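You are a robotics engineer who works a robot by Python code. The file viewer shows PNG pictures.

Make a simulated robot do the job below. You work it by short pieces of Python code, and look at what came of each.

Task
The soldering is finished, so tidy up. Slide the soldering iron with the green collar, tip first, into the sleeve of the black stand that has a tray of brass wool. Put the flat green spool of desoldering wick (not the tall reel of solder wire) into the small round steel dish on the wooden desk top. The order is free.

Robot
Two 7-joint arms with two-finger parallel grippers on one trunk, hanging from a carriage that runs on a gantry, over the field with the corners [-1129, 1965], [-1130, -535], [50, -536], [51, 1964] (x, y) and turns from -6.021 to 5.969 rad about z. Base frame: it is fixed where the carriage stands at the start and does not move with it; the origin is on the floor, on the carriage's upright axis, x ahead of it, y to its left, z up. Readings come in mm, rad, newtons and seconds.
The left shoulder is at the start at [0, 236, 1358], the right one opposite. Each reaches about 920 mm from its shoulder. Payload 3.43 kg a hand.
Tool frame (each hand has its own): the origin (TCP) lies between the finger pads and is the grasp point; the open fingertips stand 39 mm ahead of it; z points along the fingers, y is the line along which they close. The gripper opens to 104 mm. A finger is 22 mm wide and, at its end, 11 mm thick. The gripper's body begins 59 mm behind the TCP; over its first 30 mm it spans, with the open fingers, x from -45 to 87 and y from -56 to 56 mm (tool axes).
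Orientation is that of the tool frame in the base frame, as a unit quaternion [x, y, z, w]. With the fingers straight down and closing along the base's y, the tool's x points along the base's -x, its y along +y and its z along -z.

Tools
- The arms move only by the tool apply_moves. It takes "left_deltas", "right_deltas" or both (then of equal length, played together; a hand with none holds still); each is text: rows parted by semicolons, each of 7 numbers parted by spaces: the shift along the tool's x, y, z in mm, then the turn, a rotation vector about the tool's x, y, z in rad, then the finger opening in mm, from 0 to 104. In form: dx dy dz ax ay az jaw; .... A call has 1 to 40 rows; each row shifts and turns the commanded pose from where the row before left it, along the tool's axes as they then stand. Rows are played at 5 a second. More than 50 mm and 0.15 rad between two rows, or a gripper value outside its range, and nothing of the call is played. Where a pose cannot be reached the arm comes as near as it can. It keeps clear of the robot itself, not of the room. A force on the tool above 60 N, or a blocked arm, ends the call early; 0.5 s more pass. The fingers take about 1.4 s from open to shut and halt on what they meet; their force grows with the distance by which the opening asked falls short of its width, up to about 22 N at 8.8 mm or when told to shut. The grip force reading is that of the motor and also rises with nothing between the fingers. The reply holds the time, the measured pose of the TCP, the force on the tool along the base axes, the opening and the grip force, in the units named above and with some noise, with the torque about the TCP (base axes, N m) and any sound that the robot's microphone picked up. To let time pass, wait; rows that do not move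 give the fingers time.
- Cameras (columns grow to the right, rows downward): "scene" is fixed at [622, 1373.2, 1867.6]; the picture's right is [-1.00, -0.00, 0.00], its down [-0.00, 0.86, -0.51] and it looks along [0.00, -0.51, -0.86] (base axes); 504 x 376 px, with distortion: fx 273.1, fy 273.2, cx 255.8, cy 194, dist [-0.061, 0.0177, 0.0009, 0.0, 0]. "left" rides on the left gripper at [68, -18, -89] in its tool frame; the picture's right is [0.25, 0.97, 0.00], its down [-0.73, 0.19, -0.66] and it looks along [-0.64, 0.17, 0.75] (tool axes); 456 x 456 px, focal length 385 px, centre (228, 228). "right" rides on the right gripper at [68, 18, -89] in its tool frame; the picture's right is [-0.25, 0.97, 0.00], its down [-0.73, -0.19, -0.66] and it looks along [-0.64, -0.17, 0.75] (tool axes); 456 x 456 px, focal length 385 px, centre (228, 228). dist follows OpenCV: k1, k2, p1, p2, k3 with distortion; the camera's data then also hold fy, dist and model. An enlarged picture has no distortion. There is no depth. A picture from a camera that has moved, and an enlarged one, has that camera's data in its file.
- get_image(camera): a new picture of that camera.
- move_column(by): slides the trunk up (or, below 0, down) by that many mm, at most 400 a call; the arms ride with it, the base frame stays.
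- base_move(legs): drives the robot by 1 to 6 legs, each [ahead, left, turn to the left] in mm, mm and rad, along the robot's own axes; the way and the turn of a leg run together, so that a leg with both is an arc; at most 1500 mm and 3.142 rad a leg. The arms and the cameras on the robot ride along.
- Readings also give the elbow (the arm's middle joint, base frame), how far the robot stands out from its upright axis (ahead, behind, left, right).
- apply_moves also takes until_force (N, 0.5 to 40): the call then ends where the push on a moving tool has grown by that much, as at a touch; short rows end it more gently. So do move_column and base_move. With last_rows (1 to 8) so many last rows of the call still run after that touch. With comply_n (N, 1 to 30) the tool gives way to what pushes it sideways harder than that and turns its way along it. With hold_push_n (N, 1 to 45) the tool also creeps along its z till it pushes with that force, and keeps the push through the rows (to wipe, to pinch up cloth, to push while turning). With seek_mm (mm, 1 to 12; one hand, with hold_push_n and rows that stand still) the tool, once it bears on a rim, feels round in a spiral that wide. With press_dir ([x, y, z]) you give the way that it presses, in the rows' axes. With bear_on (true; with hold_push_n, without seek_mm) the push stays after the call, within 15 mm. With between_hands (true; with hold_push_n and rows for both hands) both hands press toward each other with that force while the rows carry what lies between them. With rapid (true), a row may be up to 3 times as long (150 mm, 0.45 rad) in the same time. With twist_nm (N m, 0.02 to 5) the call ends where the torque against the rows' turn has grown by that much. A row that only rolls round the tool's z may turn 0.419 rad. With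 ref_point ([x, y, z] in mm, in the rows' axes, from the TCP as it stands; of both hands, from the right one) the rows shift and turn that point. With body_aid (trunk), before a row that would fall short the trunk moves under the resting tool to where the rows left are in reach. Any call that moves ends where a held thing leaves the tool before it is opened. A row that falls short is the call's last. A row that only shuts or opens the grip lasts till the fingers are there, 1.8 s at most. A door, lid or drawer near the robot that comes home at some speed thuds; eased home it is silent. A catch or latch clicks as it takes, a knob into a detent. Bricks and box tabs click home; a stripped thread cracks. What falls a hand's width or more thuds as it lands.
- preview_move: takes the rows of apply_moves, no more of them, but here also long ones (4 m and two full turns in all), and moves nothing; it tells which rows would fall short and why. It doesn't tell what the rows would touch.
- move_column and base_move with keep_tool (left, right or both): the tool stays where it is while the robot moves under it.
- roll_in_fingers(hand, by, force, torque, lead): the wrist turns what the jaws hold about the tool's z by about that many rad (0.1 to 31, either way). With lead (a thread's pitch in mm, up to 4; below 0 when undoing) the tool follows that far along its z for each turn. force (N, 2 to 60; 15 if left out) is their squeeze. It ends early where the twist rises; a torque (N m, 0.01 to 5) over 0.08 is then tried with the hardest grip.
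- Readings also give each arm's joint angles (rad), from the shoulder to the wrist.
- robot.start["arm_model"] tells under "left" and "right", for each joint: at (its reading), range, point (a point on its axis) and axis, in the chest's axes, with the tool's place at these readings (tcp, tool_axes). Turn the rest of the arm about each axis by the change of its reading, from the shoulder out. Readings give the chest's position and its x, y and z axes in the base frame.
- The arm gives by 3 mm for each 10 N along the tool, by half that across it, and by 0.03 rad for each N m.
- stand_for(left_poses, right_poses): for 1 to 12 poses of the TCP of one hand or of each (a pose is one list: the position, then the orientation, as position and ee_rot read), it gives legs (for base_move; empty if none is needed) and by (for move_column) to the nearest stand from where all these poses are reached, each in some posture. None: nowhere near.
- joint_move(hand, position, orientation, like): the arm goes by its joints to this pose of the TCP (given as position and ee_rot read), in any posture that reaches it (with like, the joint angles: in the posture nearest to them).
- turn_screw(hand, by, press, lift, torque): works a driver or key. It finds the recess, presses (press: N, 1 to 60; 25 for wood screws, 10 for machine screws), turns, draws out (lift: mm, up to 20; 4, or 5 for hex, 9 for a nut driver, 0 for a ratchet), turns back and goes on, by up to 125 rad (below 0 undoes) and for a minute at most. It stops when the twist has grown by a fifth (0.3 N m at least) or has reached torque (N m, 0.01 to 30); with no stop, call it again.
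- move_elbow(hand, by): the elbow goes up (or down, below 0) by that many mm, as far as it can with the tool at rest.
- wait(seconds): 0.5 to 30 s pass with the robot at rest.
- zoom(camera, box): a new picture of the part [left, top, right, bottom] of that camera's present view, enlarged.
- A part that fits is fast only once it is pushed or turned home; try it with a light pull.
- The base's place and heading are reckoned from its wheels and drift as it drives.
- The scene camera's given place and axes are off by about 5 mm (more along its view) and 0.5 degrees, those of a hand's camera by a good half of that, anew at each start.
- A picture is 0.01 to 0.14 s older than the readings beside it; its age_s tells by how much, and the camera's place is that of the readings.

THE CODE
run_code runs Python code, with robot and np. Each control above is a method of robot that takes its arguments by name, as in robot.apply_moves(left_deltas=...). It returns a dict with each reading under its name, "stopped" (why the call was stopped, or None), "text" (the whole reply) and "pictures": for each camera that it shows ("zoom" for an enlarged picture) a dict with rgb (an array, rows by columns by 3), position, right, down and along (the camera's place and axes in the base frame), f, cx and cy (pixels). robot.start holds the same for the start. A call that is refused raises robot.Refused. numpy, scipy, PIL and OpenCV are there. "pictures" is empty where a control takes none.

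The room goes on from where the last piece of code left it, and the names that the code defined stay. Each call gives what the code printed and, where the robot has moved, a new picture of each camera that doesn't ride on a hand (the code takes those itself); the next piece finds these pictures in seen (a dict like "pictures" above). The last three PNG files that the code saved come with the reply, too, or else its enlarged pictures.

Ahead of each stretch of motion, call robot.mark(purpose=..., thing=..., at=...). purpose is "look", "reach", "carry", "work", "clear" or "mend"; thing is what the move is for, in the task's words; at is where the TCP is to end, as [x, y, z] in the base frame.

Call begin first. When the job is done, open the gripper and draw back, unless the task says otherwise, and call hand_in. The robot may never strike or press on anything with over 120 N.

Request:
begin()

```text
The code runs in /workdir/runs/start0.
t: 0.0
left_position: [300.7, 406.8, 1088.7]
left_ee_rot: [0.0, 1.0, 0.0, 0.0]
left_wrist_force: [-0.3, 0.7, -0.4]
left_ft_torque: [-0.01, -0.01, 0.0]
left_gripper_width: 104.3
left_grip_force: 0.1
left_joint angles: [0.517, -0.995, 1.66, 1.377, 1.23, -2.791, 0.714]
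left_elbow: [-7.4, 231.6, 1165.6]
right_position: [327.0, 37.6, 1046.5]
right_ee_rot: [0.0, 1.0, 0.0, 0.0]
right_wrist_force: [-0.4, -1.0, 0.0]
right_ft_torque: [0.02, 0.01, -0.02]
right_gripper_width: 104.1
right_grip_force: 0.1
right_joint angles: [-0.696, -0.593, 1.534, 1.004, 1.007, -2.531, 1.703]
right_elbow: [44.4, -197.3, 1159.6]
trunk travel left (down, up): [-372.0, 268.0]
robot x, y, heading: [-0.5, 2.3, -0.002]
stands out: [383.0, 207.0, 473.0, 381.0]
chest position: [0.4, 1.2, 1357.6]
chest axes: [[1.0, 0.0, 0.0], [0.0, 1.0, 0.0], [0.0, 0.0, 1.0]]
at 0 s; pictures: scene
```

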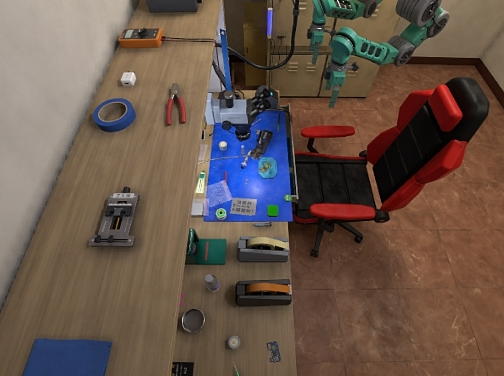

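```python
from PIL import Image
import cv2
def save(p,name):
    Image.fromarray(np.asarray(p['rgb']).astype(np.uint8)).save(name)
print(robot.start.keys())
print(robot.start['arm_model'])
r=robot.zoom(camera='scene',box=[180,90,310,230]); z1=r['pictures']['zoom']; save(z1,'z1.png')
print({k:v for k,v in z1.items() if k!='rgb'}, z1['rgb'].shape)
r=robot.zoom(camera='scene',box=[165,220,310,376]); z2=r['pictures']['zoom']; save(z2,'z2.png')
r=robot.zoom(camera='scene',box=[180,0,330,130]); z3=r['pictures']['zoom']; save(z3,'z3.png')
```

```text
dict_keys(['stopped', 'text', 't', 'left_position', 'left_ee_rot', 'left_wrist_force', 'left_ft_torque', 'left_gripper_width', 'left_grip_force', 'left_joint angles', 'left_elbow', 'right_position', 'right_ee_rot', 'right_wrist_force', 'right_ft_torque', 'right_gripper_width', 'right_grip_force', 'right_joint angles', 'right_elbow', 'trunk travel left (down, up)', 'robot x, y, heading', 'stands out', 'chest position', 'chest axes', 'pictures', 'arm_model'])
{'left': {'at': [0.51627, -0.99536, 1.65998, 1.37759, 1.23046, -2.79113, 0.71419], 'range': [[-1.8675, 1.8675], [-1.15192, 2.16421], [-0.45379, 1.65806], [0.03491, 2.56563], [-2.86234, 2.86234], [-2.86234, 2.86234], [-3.00197, 3.00197]], 'point': [[0.0, 235.9, 102.8], [0.0, 235.9, 0.0], [-118.0, 168.9, -88.0], [-5.6, 232.8, -192.1], [102.6, 294.2, -170.8], [301.0, 406.8, -54.5], [301.0, 406.8, -124.5]], 'axis': [[0.0, 0.0, 1.0], [0.4937, -0.8696, 0.0], [0.4937, -0.8696, 0.0], [0.4937, -0.8696, 0.0], [-0.7747, -0.4398, -0.4542], [-0.5672, -0.6544, 0.5], [-0.0001, -0.0002, 1.0]], 'slides': [False, False, False, False, False, False, False], 'tcp': [301.1, 406.9, -269.0], 'tool_axes': [[-1.0, 0.0, -0.0001], [0.0, 1.0, 0.0002], [0.0001, 0.0002, -1.0]]}, 'right': {'at': [-0.69621, -0.59394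, 1.53397, 1.00356, 1.0074, -2.5302, 1.70362], 'range': [[-1.8675, 1.8675], [-1.15192, 2.16421], [-0.45379, 1.65806], [0.03491, 2.56563], [-2.86234, 2.86234], [-2.86234, 2.86234], [-3.00197, 3.00197]], 'point': [[0.0, -235.9, 102.8], [0.0, -235.9, 0.0], [-69.4, -293.9, -134.0], [47.8, -196.0, -199.1], [144.3, -115.3, -190.1], [327.3, 37.7, -96.8], [327.4, 37.7, -166.8]], 'axis': [[0.0, 0.0, -1.0], [0.6413, -0.7673, 0.0], [0.6413, -0.7673, 0.0], [0.6413, -0.7673, 0.0], [0.7145, 0.5973, 0.3643], [0.8586, 0.115, -0.4996], [0.0007, -0.0001, -1.0]], 'slides': [False, False, False, False, False, False, False], 'tcp': [327.5, 37.7, -311.3], 'tool_axes': [[-1.0, -0.0004, -0.0007], [-0.0004, 1.0, -0.0001], [0.0007, -0.0001, -1.0]]}}
{'position': array([ 622. , 1373.2, 1867.6]), 'right': array([-1.e+00, -4.e-04,  0.e+00]), 'down': array([-4.000e-04,  8.620e-01, -5.069e-01]), 'along': array([ 2.000e-04, -5.069e-01, -8.620e-01]), 'f': 725.6, 'cx': 281.2, 'cy': 280.2, 'age_s': 0.105} (376, 504, 3)
at 0 s; pictures: z1.png, z2.png, z3.png
```

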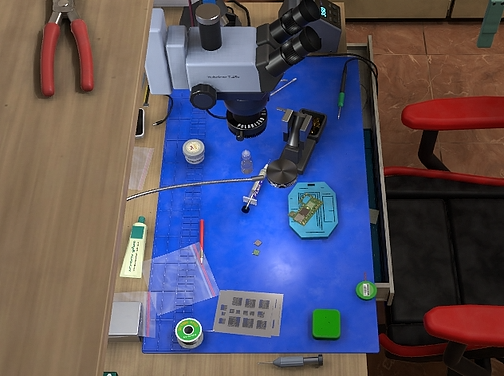

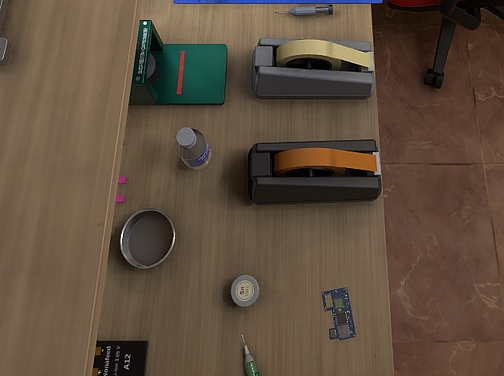

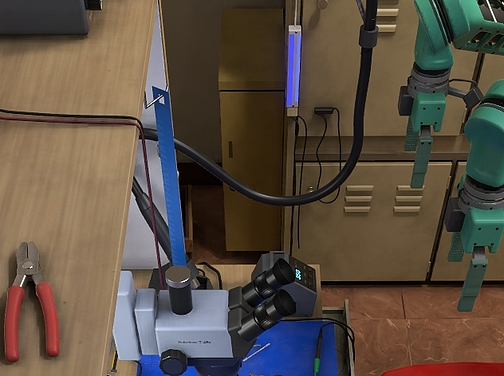

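```python
def up(p,name,s=2):
    im=Image.fromarray(np.asarray(p['rgb']).astype(np.uint8)); im=im.resize((im.width*s,im.height*s),Image.LANCZOS); im.save(name)
def zoom(cam,box,name,s=2):
    r=robot.zoom(camera=cam,box=box); z=r['pictures']['zoom']; up(z,name,s); return z
zA=zoom('scene',[235,102,305,165],'z1.png')
zB=zoom('scene',[260,175,310,225],'z2.png')
zC=zoom('scene',[165,295,225,345],'z3.png')
for z in (zA,zB,zC): print({k:v for k,v in z.items() if k!='rgb'})
```

```text
{'position': array([ 622. , 1373.2, 1867.6]), 'right': array([-1.e+00, -4.e-04,  0.e+00]), 'down': array([-4.000e-04,  8.620e-01, -5.069e-01]), 'along': array([ 2.000e-04, -5.069e-01, -8.620e-01]), 'f': 1610.0, 'cx': 167.2, 'cy': 547.3, 'age_s': 0.105}
{'position': array([ 622. , 1373.2, 1867.6]), 'right': array([-1.e+00, -4.e-04,  0.e+00]), 'down': array([-4.000e-04,  8.620e-01, -5.069e-01]), 'along': array([ 2.000e-04, -5.069e-01, -8.620e-01]), 'f': 2050.5, 'cx': 32.2, 'cy': 142.9, 'age_s': 0.105}
{'position': array([ 622. , 1373.2, 1867.6]), 'right': array([-1.e+00, -4.e-04,  0.e+00]), 'down': array([-4.000e-04,  8.620e-01, -5.069e-01]), 'along': array([ 2.000e-04, -5.069e-01, -8.620e-01]), 'f': 1958.3, 'cx': 696.2, 'cy': -729.7, 'age_s': 0.105}
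at 0 s; pictures: z1.png, z2.png, z3.png
```

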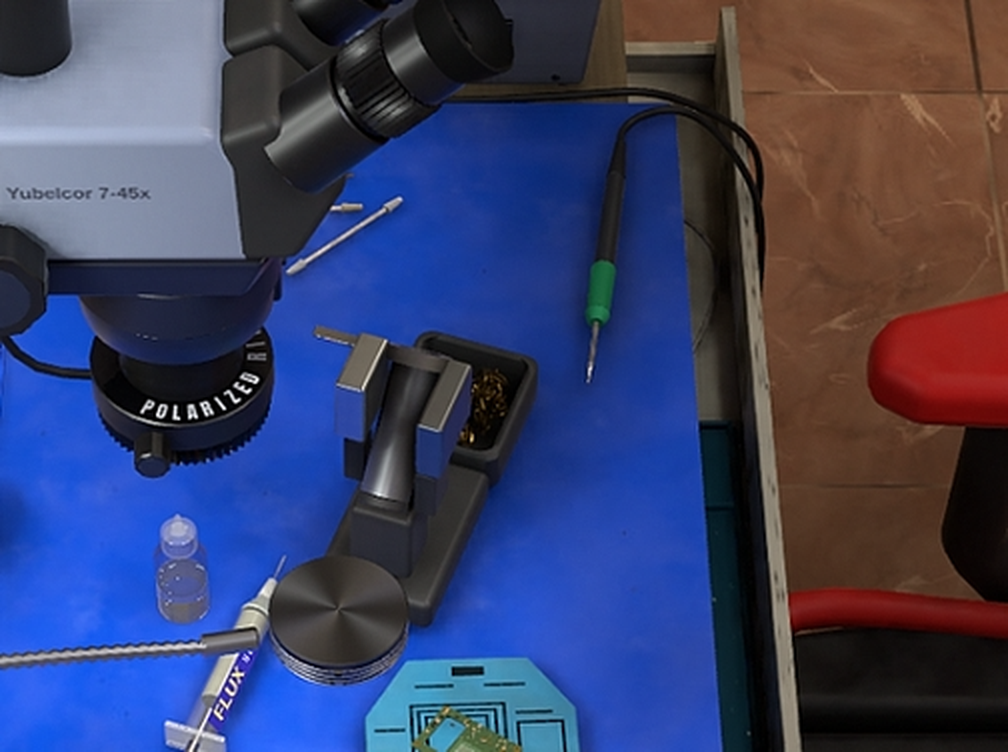

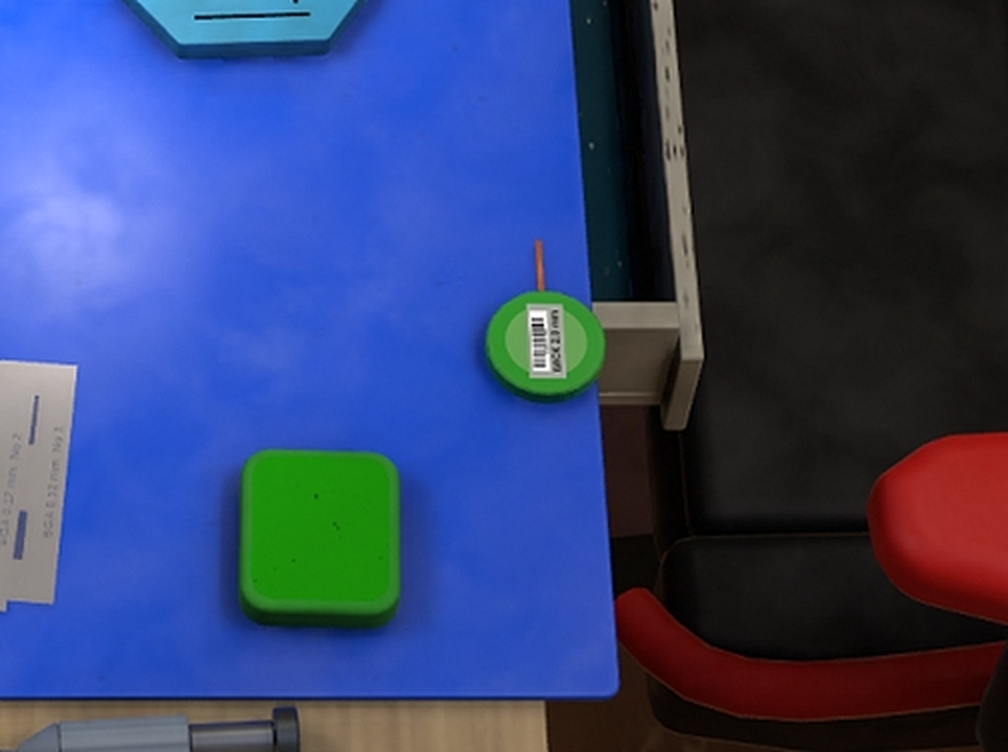

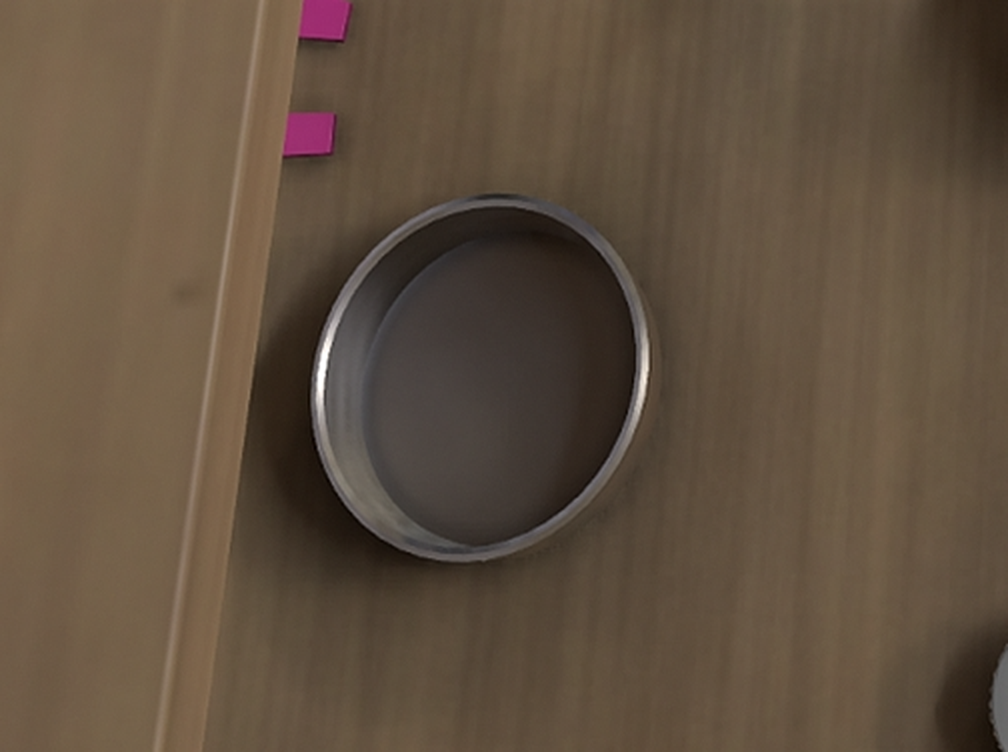

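```python
L0=robot.get_image(camera='left')['pictures']['left']; up(L0,'l.png')
R0=robot.get_image(camera='right')['pictures']['right']; up(R0,'r.png')
for z in (L0,R0): print({k:v for k,v in z.items() if k!='rgb'})
```

```text
{'position': array([ 233. ,  389.3, 1178.1]), 'right': array([-2.537e-01,  9.673e-01,  5.000e-04]), 'down': array([0.7282, 0.1905, 0.6583]), 'along': array([ 0.6367,  0.1673, -0.7528]), 'f': 384.6, 'cx': 228.0, 'cy': 228.0, 'age_s': 0.105}
{'position': array([ 258.8,   54.2, 1135.5]), 'right': array([ 2.515e-01,  9.679e-01, -1.000e-04]), 'down': array([ 0.729 , -0.1894,  0.6577]), 'along': array([ 0.6365, -0.1655, -0.7533]), 'f': 384.6, 'cx': 228.0, 'cy': 228.0, 'age_s': 0.099}
at 0 s; pictures: l.png, r.png
```

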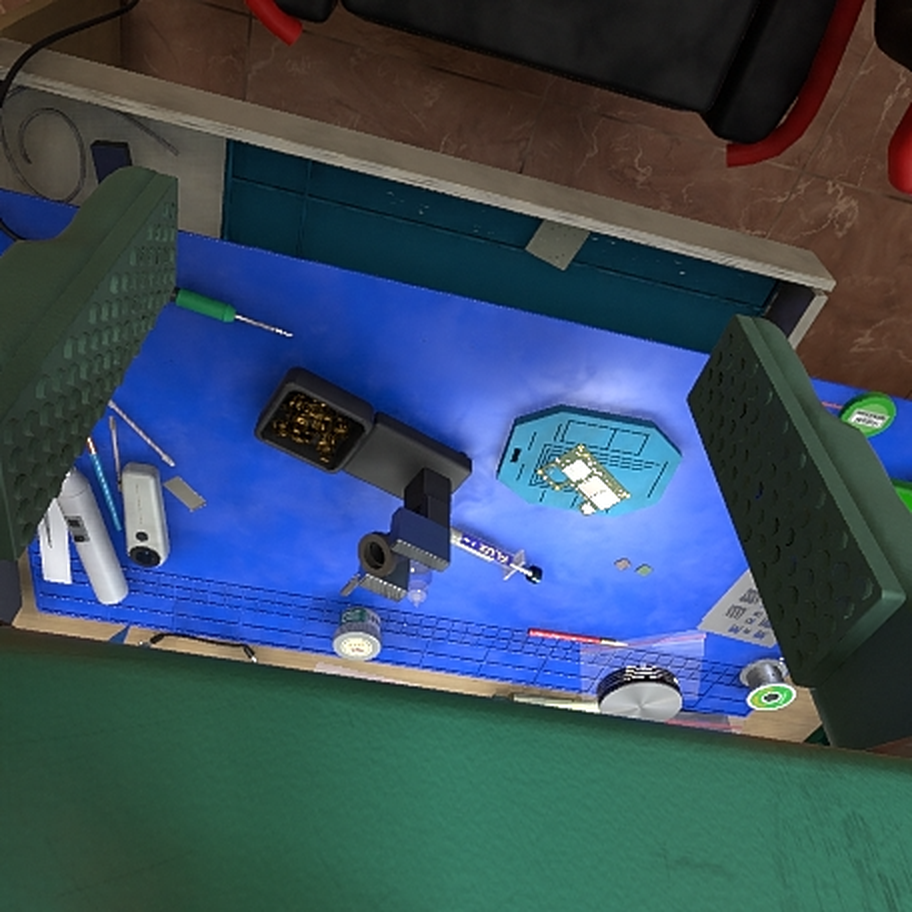

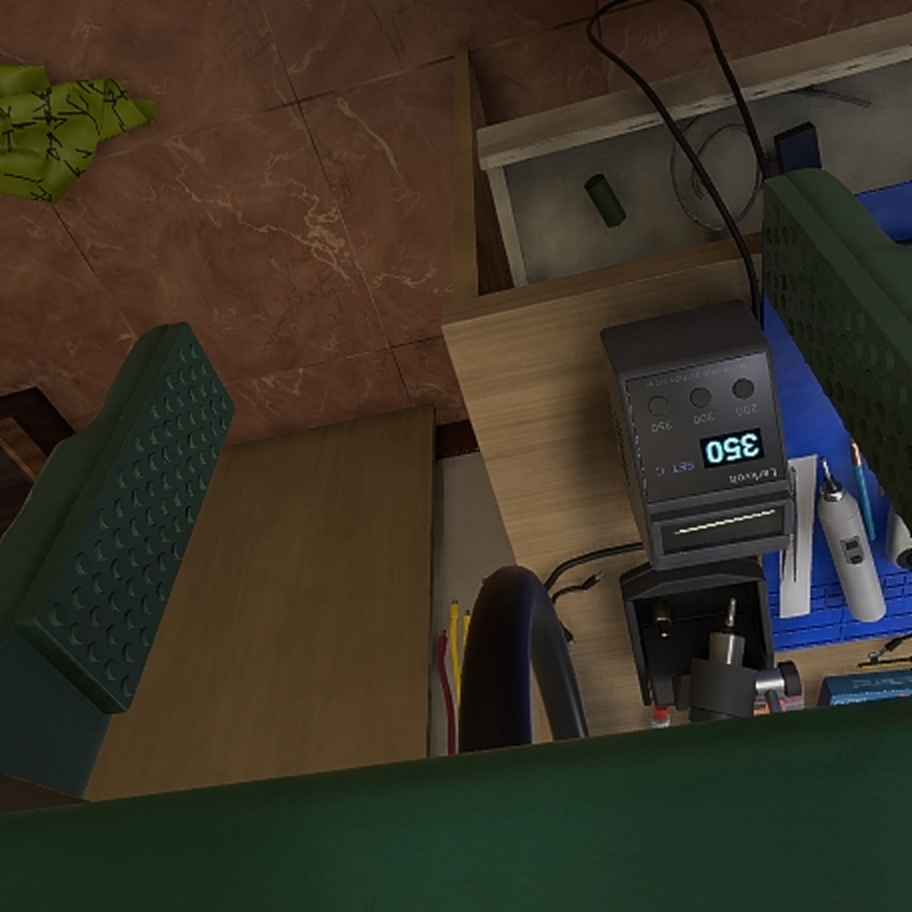

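```python
lA=zoom('left',[160,220,250,310],'z1.png')
lB=zoom('left',[80,120,170,210],'z2.png')
lC=zoom('left',[380,170,456,246],'z3.png')
for z in (lA,lB,lC): print({k:v for k,v in z.items() if k!='rgb'}, z['rgb'].shape)
```

```text
{'position': array([ 233. ,  389.3, 1178.1]), 'right': array([-2.537e-01,  9.673e-01,  5.000e-04]), 'down': array([0.7282, 0.1905, 0.6583]), 'along': array([ 0.6367,  0.1673, -0.7528]), 'f': 1948.8, 'cx': 344.5, 'cy': 40.5, 'age_s': 0.105} (456, 456, 3)
{'position': array([ 233. ,  389.3, 1178.1]), 'right': array([-2.537e-01,  9.673e-01,  5.000e-04]), 'down': array([0.7282, 0.1905, 0.6583]), 'along': array([ 0.6367,  0.1673, -0.7528]), 'f': 1948.8, 'cx': 749.9, 'cy': 547.2, 'age_s': 0.105} (456, 456, 3)
{'position': array([ 233. ,  389.3, 1178.1]), 'right': array([-2.537e-01,  9.673e-01,  5.000e-04]), 'down': array([0.7282, 0.1905, 0.6583]), 'along': array([ 0.6367,  0.1673, -0.7528]), 'f': 2307.7, 'cx': -912.0, 'cy': 348.0, 'age_s': 0.105} (456, 456, 3)
at 0 s; pictures: z1.png, z2.png, z3.png
```

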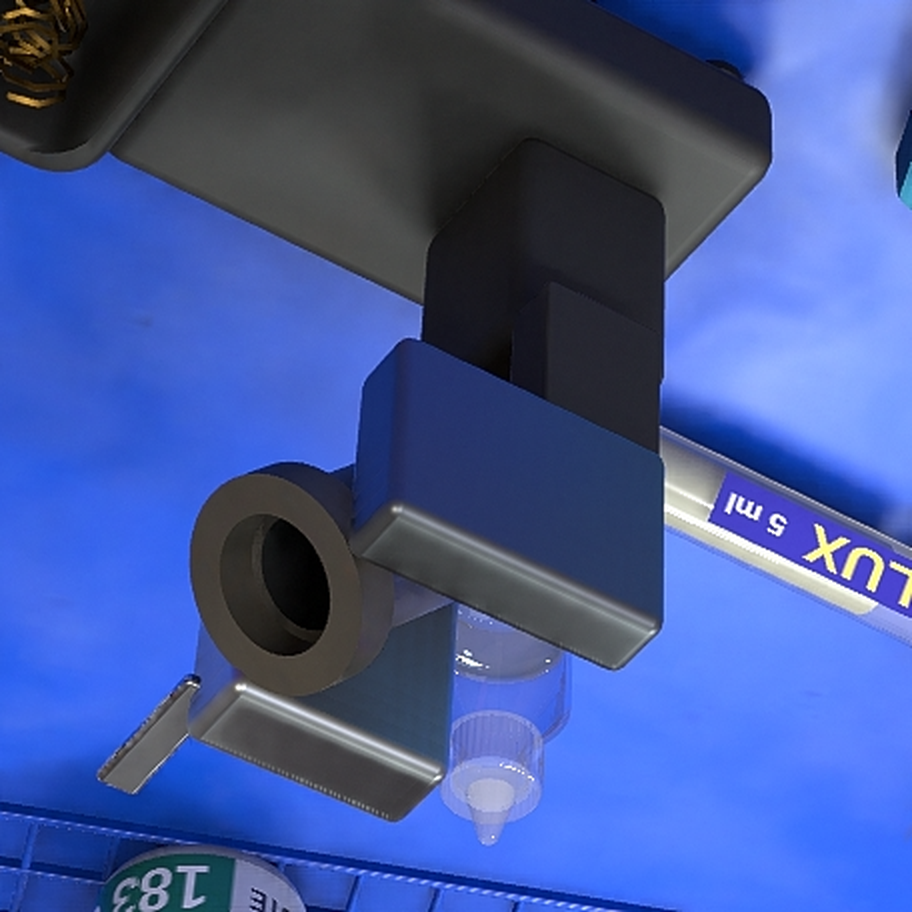

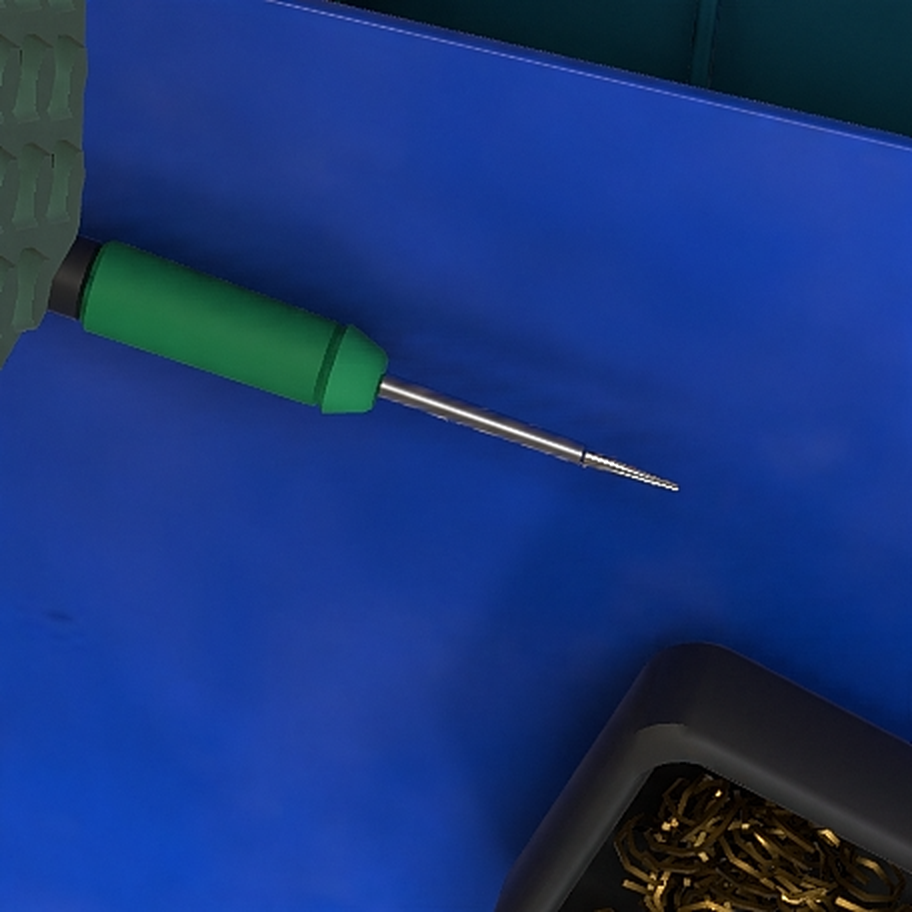

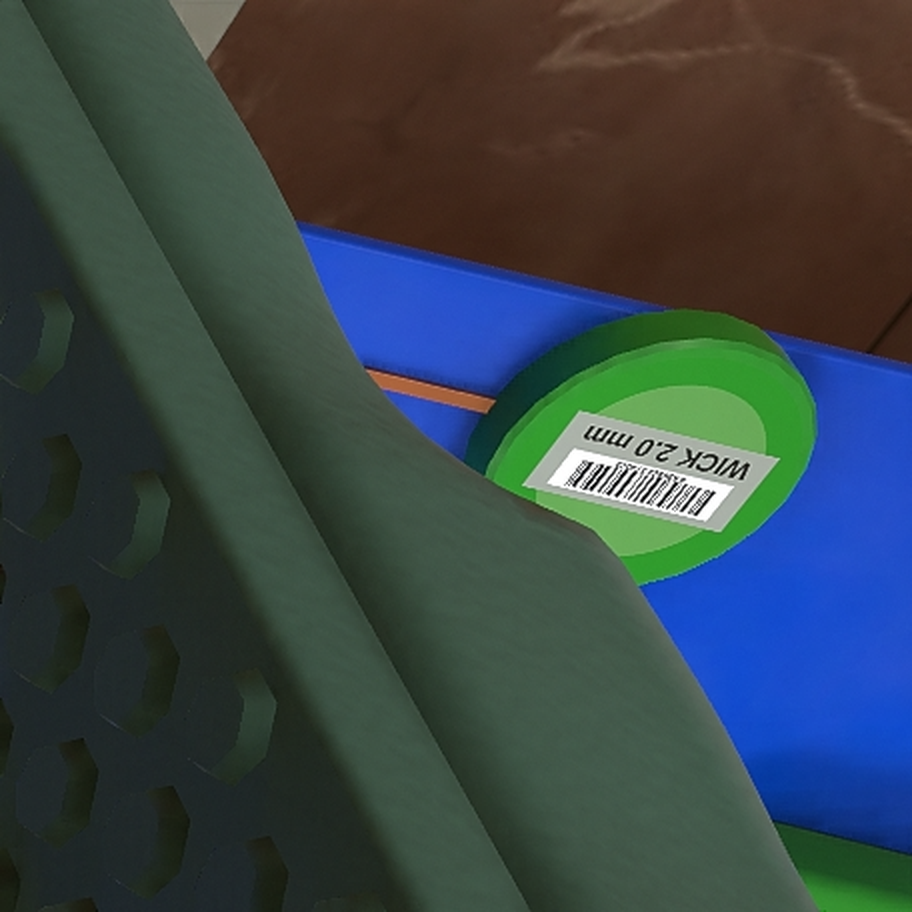

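```python
np.set_printoptions(precision=3,suppress=True,linewidth=150)
def ray(p,u,v,s=2):
    u=u/s; v=v/s
    if 'dist' in p and p['dist'] is not None:
        K=np.array([[p['f'],0,p['cx']],[0,p.get('fy',p['f']),p['cy']],[0,0,1]])
        x,y=cv2.undistortPoints(np.array([[[u,v]]],float),K,np.array(p['dist'],float))[0,0]
    else:
        x=(u-p['cx'])/p['f']; y=(v-p['cy'])/p['f']
    d=np.array(p['along'])+x*np.array(p['right'])+y*np.array(p['down'])
    return np.array(p['position'],float), d/np.linalg.norm(d)
def tri(*rays):
    A=np.zeros((3,3));b=np.zeros(3)
    for o,d in rays:
        M=np.eye(3)-np.outer(d,d);A+=M;b+=M@o
    X=np.linalg.solve(A,b)
    return X,[round(float(np.linalg.norm(np.cross(X-o,d))),1) for o,d in rays]
def onz(r,z):
    o,d=r; return o+d*(z-o[2])/d[2]
def proj(p,X,s=2):
    d=np.asarray(X,float)-p['position']
    z=d@p['along']
    return np.stack([(d@p['right']/z*p['f']+p['cx'])*s,(d@p['down']/z*p['f']+p['cy'])*s],-1)
print('tip',tri(ray(zA,588,382),ray(lB,679,489)))
print('collar front',tri(ray(zA,596,322),ray(lB,381,385)))
print('collar back',tri(ray(zA,604,266),ray(lB,92,285)))
print('spool label c1',tri(ray(zB,527,304),ray(lC,523,485)))
print('spool label c2',tri(ray(zB,563,305),ray(lC,580,410)))
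print('spool label c3',tri(ray(zB,566,378),ray(lC,780,458)))
print('spool label c4',tri(ray(zB,529,377),ray(lC,722,532)))
print('bottle tip',tri(ray(zA,178,518),ray(lA,488,840)))
print('tab end',tri(ray(zA,316,330),ray(lA,118,785)))
print('cheek near front corner',tri(ray(zA,469,366),ray(lA,397,508)))
print('cheek near back corner',tri(ray(zA,441,431),ray(lA,657,628)))
print('cheek far back corner in',tri(ray(zA,360,388),ray(lA,438,778)))
print('cheek far front corner in',tri(ray(zA,385,341),ray(lA,241,687)))
print('lamp',tri(ray(zA,338,609),ray(L0,640,706)))
print('swab',tri(ray(zA,290,272),ray(L0,173,464)))
```

```text
tip (array([506.781, 357.291, 774.289]), [1.3, 1.3])
collar front (array([501.529, 321.061, 774.336]), [1.7, 1.7])
collar back (array([496.315, 287.381, 775.203]), [2.1, 2.1])
spool label c1 (array([480.26 , 731.514, 767.118]), [1.9, 1.9])
spool label c2 (array([469.181, 731.717, 766.906]), [2.0, 2.0])
spool label c3 (array([469.708, 757.716, 766.768]), [1.9, 1.9])
spool label c4 (array([480.887, 757.593, 767.01 ]), [1.6, 1.6])
bottle tip (array([687.52 , 477.079, 820.753]), [1.3, 1.3])
tab end (array([628.946, 417.349, 868.644]), [2.2, 2.2])
cheek near front corner (array([565.656, 440.319, 872.25 ]), [1.9, 1.9])
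cheek near back corner (array([578.065, 474.941, 871.988]), [1.4, 1.4])
cheek far back corner in (array([610.604, 454.744, 874.212]), [2.3, 2.3])
cheek far front corner in (array([600.224, 428.251, 873.714]), [2.2, 2.2])
lamp (array([620.293, 607.81 , 922.309]), [1.0, 1.0])
swab (array([641.855, 284.525, 767.488]), [2.7, 2.7])
at 0 s; pictures: none, as the robot has not moved
```

```python
lD=zoom('left',[168,256,208,296],'z1.png')
zD=zoom('scene',[247,125,283,161],'z2.png')
zE=zoom('scene',[262,102,302,142],'z3.png')
for z in (lD,zD,zE): print({k:v for k,v in z.items() if k in('f','cx','cy')}, z['rgb'].shape)
```

```text
{'f': 4384.7, 'cx': 684.0, 'cy': -319.2} (456, 456, 3)
{'f': 2829.2, 'cx': 156.0, 'cy': 718.3} (376, 504, 3)
{'f': 2525.7, 'cx': 7.6, 'cy': 858.5} (376, 504, 3)
at 0 s; pictures: z1.png, z2.png, z3.png
```

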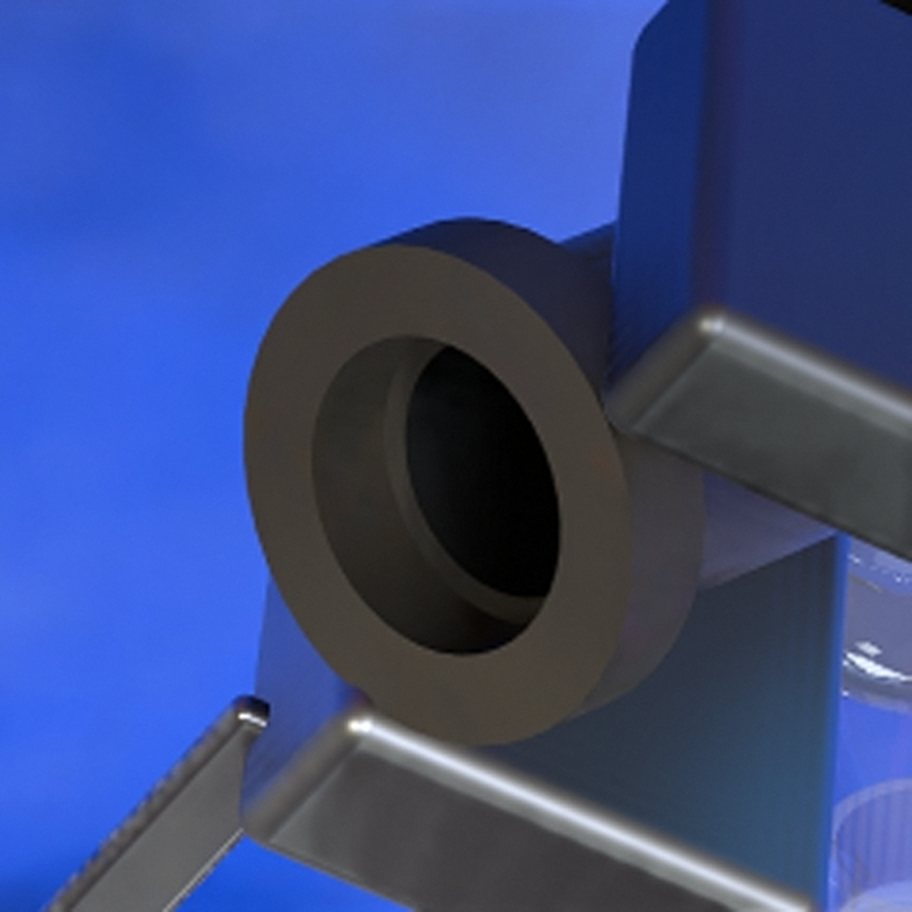

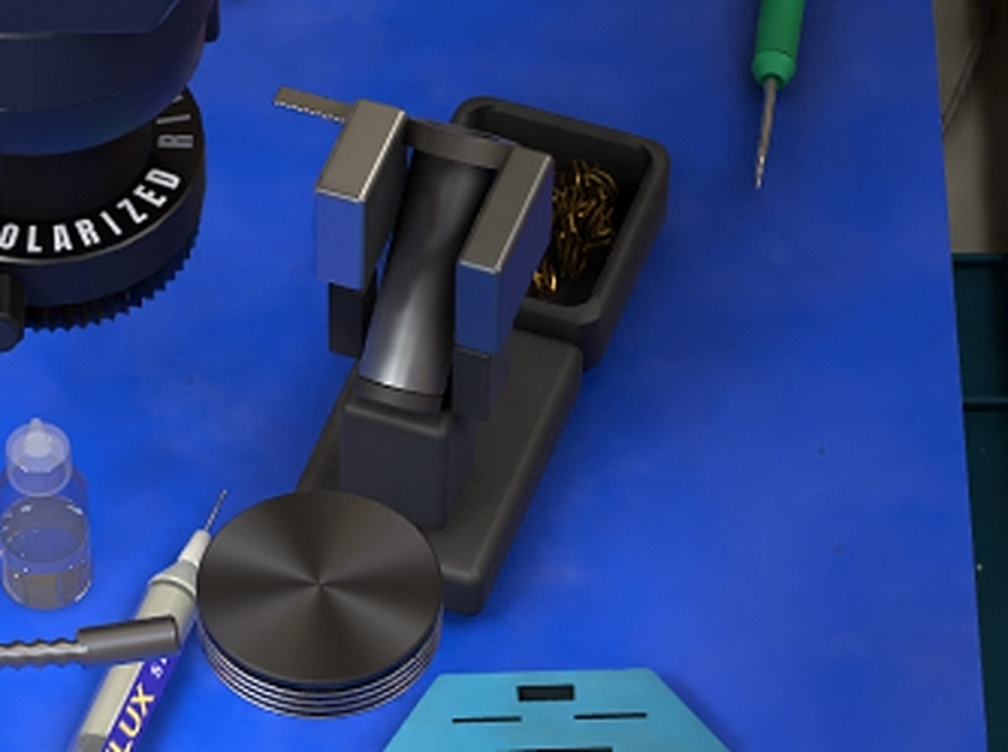

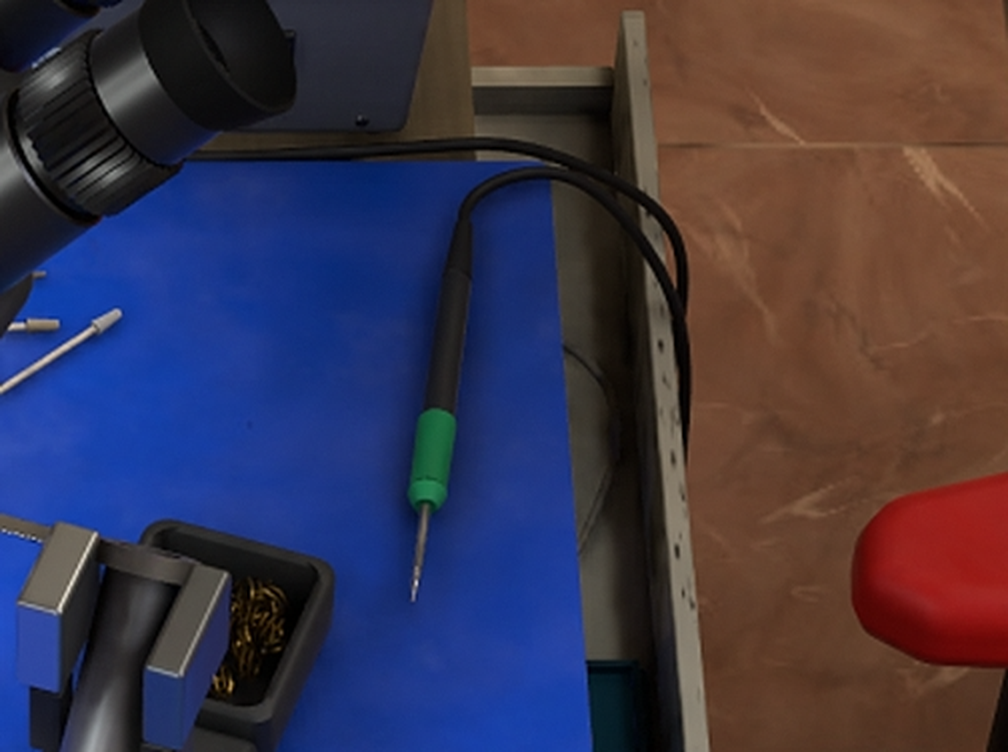

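```python
from scipy.spatial.transform import Rotation as Rot, Slerp
from scipy.optimize import least_squares
from scipy import ndimage as ndi
def unit(v): v=np.asarray(v,float); return v/np.linalg.norm(v)
def samp(p,uv,s=2):
    im=np.asarray(p['rgb']).astype(float); uv=np.asarray(uv)/s-0.5
    return np.stack([ndi.map_coordinates(im[...,c],[uv[...,1],uv[...,0]],order=1,mode='nearest') for c in range(3)],-1)
def refine_ellipse(p,pts,w=10,n=120,it=2):
    e=cv2.fitEllipse(np.array(pts,np.float32))
    for k in range(it):
        (cx,cy),(A,B),ang=e; a=np.radians(ang); Rm=np.array([[np.cos(a),-np.sin(a)],[np.sin(a),np.cos(a)]])
        out=[];st=[]
        for t in np.linspace(0,2*np.pi,n,endpoint=False):
            q=np.array([cx,cy])+Rm@[A/2*np.cos(t),B/2*np.sin(t)]; nn=unit(Rm@[B*np.cos(t),A*np.sin(t)]); tt=np.array([-nn[1],nn[0]])
            ss=np.arange(-w-4,w+4.01,0.25)
            pr=np.mean([samp(p,q+ss[:,None]*nn+o*tt) for o in (-3,-1.5,0,1.5,3)],0)
            g=np.linalg.norm(ndi.gaussian_filter1d(pr,6,axis=0,order=1),axis=1); g[np.abs(ss)>w]=0
            i=g.argmax(); out.append(q+ss[i]*nn); st.append(g[i])
        out=np.array(out); keep=np.ones(len(out),bool)
        for j in range(6):
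            e=cv2.fitEllipse(out[keep].astype(np.float32))
            (cx,cy),(A,B),ang=e; a=np.radians(ang); Rm=np.array([[np.cos(a),-np.sin(a)],[np.sin(a),np.cos(a)]])
            l=(out-[cx,cy])@Rm; rr=(np.hypot(l[:,0]/(A/2),l[:,1]/(B/2))-1)*(A+B)/4
            keep=np.abs(rr)<max(0.6,2.5*np.median(np.abs(rr)))
        w=max(3,w/2)
    return out[keep],e
o_pts,eo=refine_ellipse(lD,[(245,430),(290,285),(400,245),(520,295),(600,410),(632,550),(590,695),(480,745),(350,690),(272,570)])
i_pts,ei=refine_ellipse(lD,[(312,460),(340,360),(410,335),(490,368),(545,450),(561,530),(535,622),(462,655),(380,622),(330,545)])
print(eo,len(o_pts)); print(ei,len(i_pts))
def axis(az,el): return np.array([np.cos(az)*np.cos(el),np.sin(az)*np.cos(el),-np.sin(el)])
def circ_res(p,pts,C,a,r):
    out=[]
    for u,v in pts:
        o,d=ray(p,u,v); X=o+d*((C-o)@a)/(d@a); out.append(np.linalg.norm(X-C)-r)
    return np.array(out)
M0,res=tri(ray(lD,*ei[0]),ray(zD,459,130)); print(M0,res)
D0=np.linalg.norm(M0-lD['position'])
def f(x):
    C=x[:3];a=axis(x[3],x[4])
    return np.r_[circ_res(lD,o_pts,C,a,x[5]),circ_res(lD,i_pts,C,a,x[6]),np.linalg.norm(C-lD['position'])-D0]
s=least_squares(f,np.r_[M0,1.2,0.7,13,8.5]); print(s.x[:3],np.degrees(s.x[3:5]),s.x[5:],np.std(s.fun))
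# stand heading from level edges
for p,a,b,z in [(lA,(397,508),(657,628),872),(lA,(241,687),(438,778),872),(lA,(120,160),(420,302),785),(zD,(549,158),(497,270),872),(zD,(402,112),(363,199),872)]:
    A=onz(ray(p,*a),z);B=onz(ray(p,*b),z);print(A,B,np.degrees(np.arctan2(*(B-A)[[1,0]])))
for nm,uv in dict(tip=(413,600),cf=(426,503),cb=(439,415),hb=(458,274),sr=(465,218)).items(): print(nm,onz(ray(zE,*uv),774))
for nm,uv in dict(tip=(679,489),cf=(381,385),cb=(92,285)).items(): print(nm,onz(ray(lB,*uv),774))
```

```text
((438.314697265625, 495.3053894042969), (368.03765869140625, 516.7385864257812), 159.2667999267578) 90
((435.9565734863281, 495.63824462890625), (234.7397918701172, 329.7835998535156), 159.28269958496094) 113
[586.382 429.387 869.037] [2.2, 2.2]
[585.176 430.662 867.832] [69.862 45.247] [13.644  8.707] 0.02024768971433013
[563.727 441.328 872.   ] [576.441 475.554 872.   ] 69.621072650685
[599.603 429.643 872.   ] [610.503 456.329 872.   ] 67.78085614164493
[598.973 405.219 785.   ] [615.107 450.471 785.   ] 70.37666251115856
[566.597 438.551 872.   ] [579.399 473.361 872.   ] 69.80807797918553
[601.09  423.998 872.   ] [610.434 451.418 872.   ] 71.18125155028552
tip [507.578 355.969 774.   ]
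cf [502.283 318.134 774.   ]
cb [496.999 282.938 774.   ]
hb [488.815 224.737 774.   ]
sr [485.64 200.98 774.  ]
tip [505.667 358.115 774.   ]
cf [500.152 322.147 774.   ]
cb [495.127 288.627 774.   ]
at 0 s; pictures: none, as the robot has not moved
```

```python
zF=zoom('scene',[200,60,290,130],'z1.png')
rA=zoom('right',[280,110,456,330],'z2.png')
lE=zoom('left',[0,190,130,330],'z3.png')
```

```text
at 0 s; pictures: z1.png, z2.png, z3.png
```

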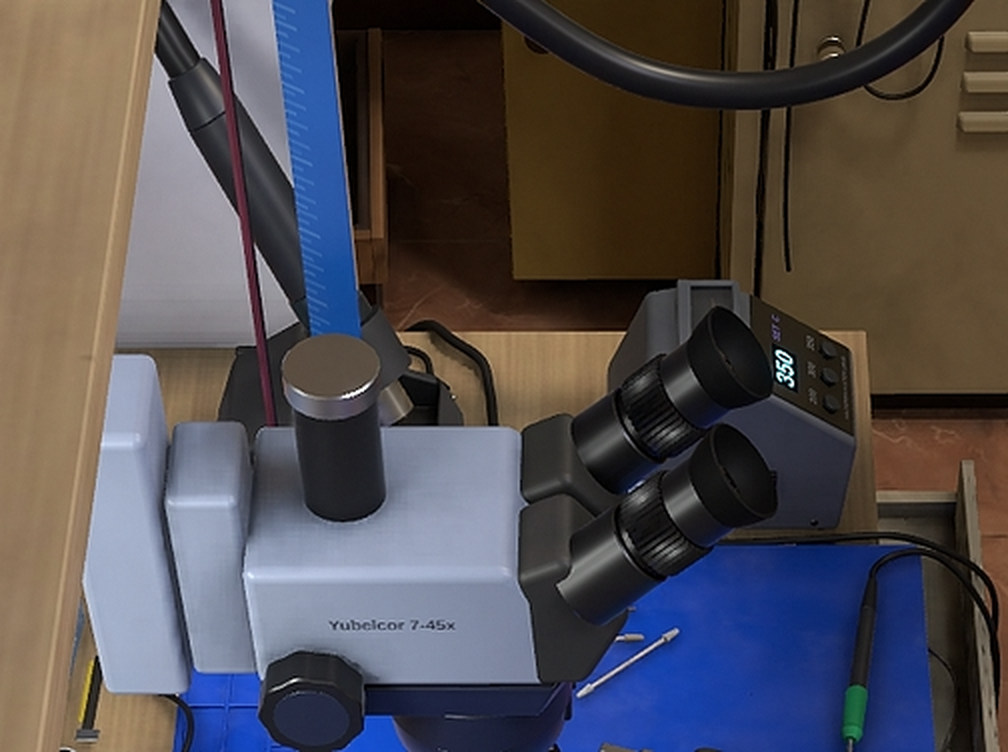

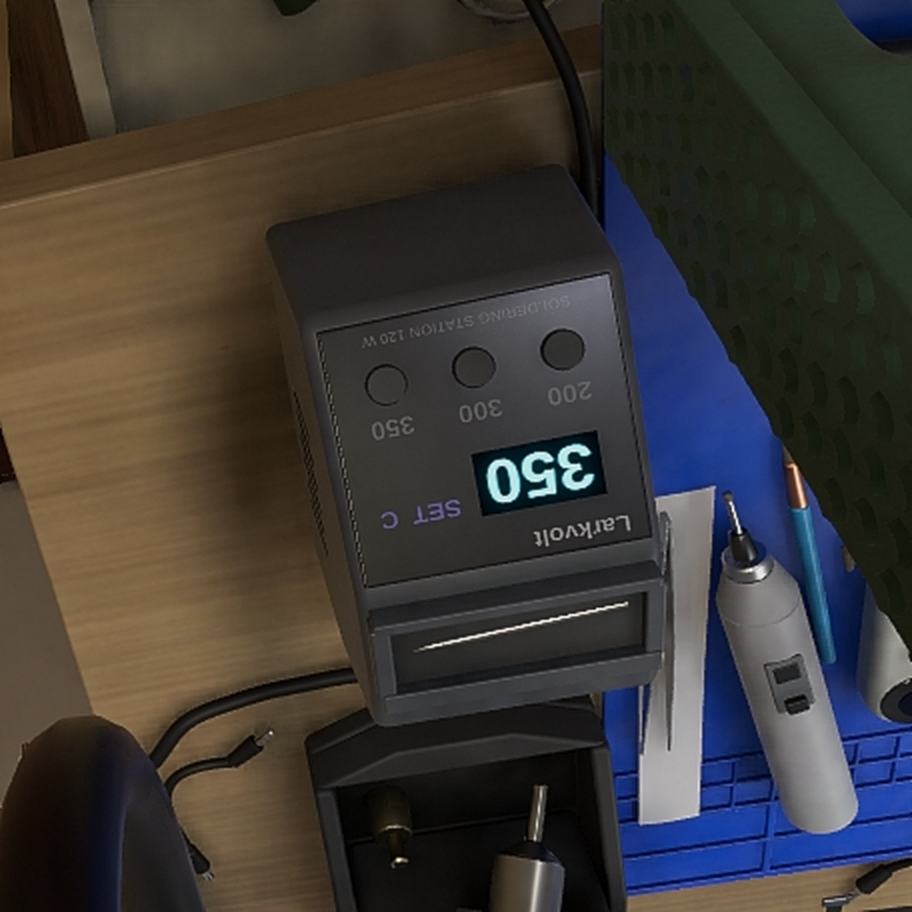

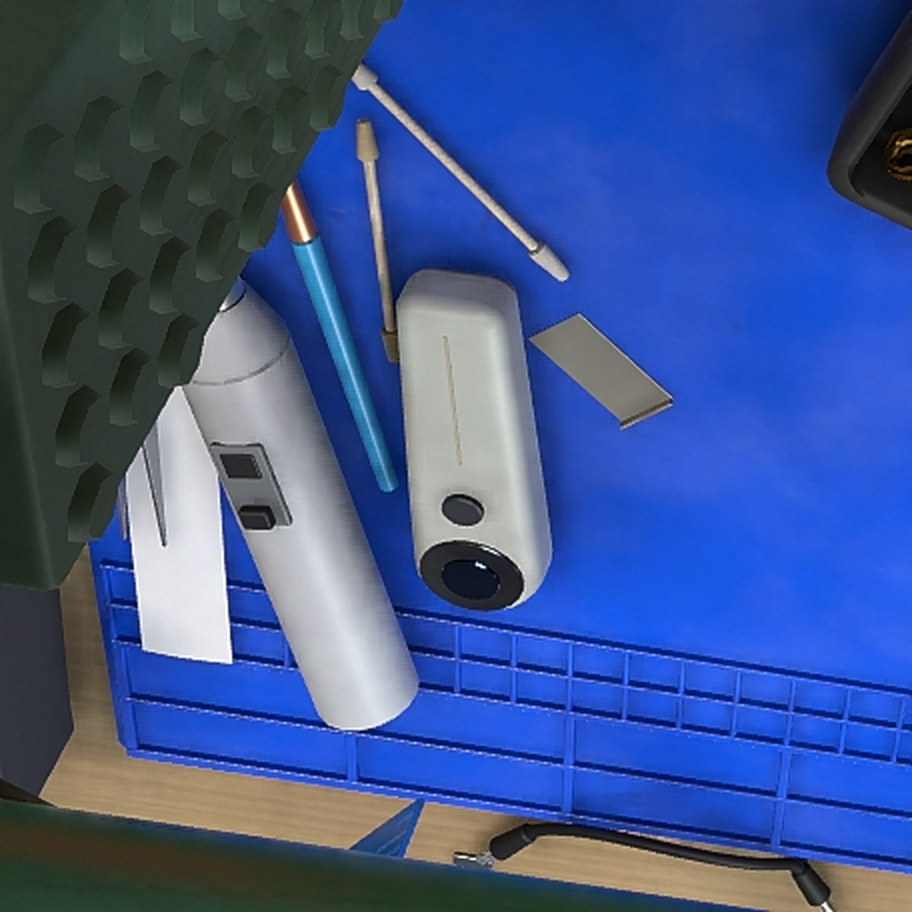

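```python
print('paper c1',tri(ray(lE,232,663),ray(rA,700,815)))
print('paper c2',tri(ray(lE,142,650),ray(rA,639,824)))
print('panel near-low corner',tri(ray(zF,853,434),ray(rA,609,273)))
print('panel far-low corner',tri(ray(zF,845,346),ray(rA,317,333)))
print('panel far-top corner',tri(ray(zF,750,294),ray(rA,365,586)))
print('btn200',tri(ray(zF,831,404),ray(rA,562,349)))
print('desk corner',tri(ray(zF,864,331),ray(R0,443,329)))
print('drawer corner',tri(ray(zF,973,461),ray(R0,478,154)))
print('drawer corner2',tri(ray(zB,704,358),ray(L0,834,286)))
# ruler
o,d1=ray(zF,329,0);_,d2=ray(zF,358,330); n=np.cross(d1,d2); print('n',unit(n))
ol,dl=ray(lE,420,799); X=ol+dl*((o-ol)@n)/(dl@n); print('ruler low corner',X)
o,d=ray(z3,162,98); print('nail',o+d*(X[1]-o[1])/d[1])
o,d=ray(z3,146,106); print('nail root',o+d*(X[1]-o[1])/d[1])
for uv in [(740,355),(745,468)]:
    o,d=ray(zF,*uv)
    print([ onz((o,d),z) for z in (1050,1100,1150,1200)])
for z in (900,950,1000): print(onz(ray(zA,180,395),z))
for z in (775,785,795): print('dish',onz(ray(zC,481,378),z))
```

```text
paper c1 (array([813.178, 202.321, 755.176]), [0.4, 0.4])
paper c2 (array([813.991, 179.819, 754.726]), [0.5, 0.5])
panel near-low corner (array([496.874, 146.671, 822.908]), [0.9, 0.9])
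panel far-low corner (array([497.771,  78.407, 823.322]), [2.0, 2.0])
panel far-top corner (array([551.264,  78.701, 856.972]), [1.7, 1.7])
btn200 (array([508.944, 133.542, 831.8  ]), [0.6, 0.6])
desk corner (array([480.244, -11.032, 763.205]), [0.3, 0.3])
drawer corner (array([412.648,  26.762, 701.498]), [0.5, 0.5])
drawer corner2 (array([416.583, 711.331, 698.787]), [4.1, 4.1])
n [0.994 0.105 0.005]
ruler low corner [743.098 275.418 835.251]
nail [ 855.306  275.418 1338.283]
nail root [ 867.094  275.418 1333.299]
[array([ 570.747,  363.508, 1050.   ]), array([ 573.881,  425.255, 1100.   ]), array([ 577.016,  487.003, 1150.   ]), array([ 580.15,  548.75, 1200.  ])]
[array([ 570.145,  433.123, 1050.   ]), array([ 573.316,  490.613, 1100.   ]), array([ 576.487,  548.103, 1150.   ]), array([ 579.658,  605.593, 1200.   ])]
[684.078 479.859 900.   ]
[680.87  526.021 950.   ]
[ 677.662  572.184 1000.   ]
dish [ 853.19  1271.455  775.   ]
dish [ 851.074 1272.386  785.   ]
dish [ 848.958 1273.318  795.   ]
at 0 s; pictures: none, as the robot has not moved
```

```python
o,d=ray(z3,146,106,1); print('nail root',[o+d*(y-o[1])/d[1] for y in (200,275,350)])
zG=zoom('scene',[295,15,375,112],'z1.png')
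zH=zoom('scene',[320,55,365,112],'z2.png')
def draw(p,pts,name,s=2):
    im=np.ascontiguousarray(np.array(Image.fromarray(np.asarray(p['rgb']).astype(np.uint8)).resize((p['rgb'].shape[1]*s,p['rgb'].shape[0]*s),Image.LANCZOS)))
    for q in np.atleast_2d(proj(p,np.array(pts),s)):
        cv2.circle(im,(int(round(q[0])),int(round(q[1]))),3,(255,255,0),-1)
    Image.fromarray(im).save(name)
P=np.array(robot.start['left_position']);Rm=Rot.from_quat(robot.start['left_ee_rot']).as_matrix()
pts=[P+Rm@np.array(v) for v in [(0,52,39),(0,-52,39),(68,-18,-89),(87,-18,-59),(87,-18,-89),(-45,0,-59),(0,0,-214)]]
draw(zH,pts,'z2.png')
```

```text
nail root [array([ 787.895,  200.   , 1221.559]), array([ 777.29 ,  275.   , 1262.859]), array([ 766.685,  350.   , 1304.159])]
at 0 s; pictures: z1.png, z2.png
```

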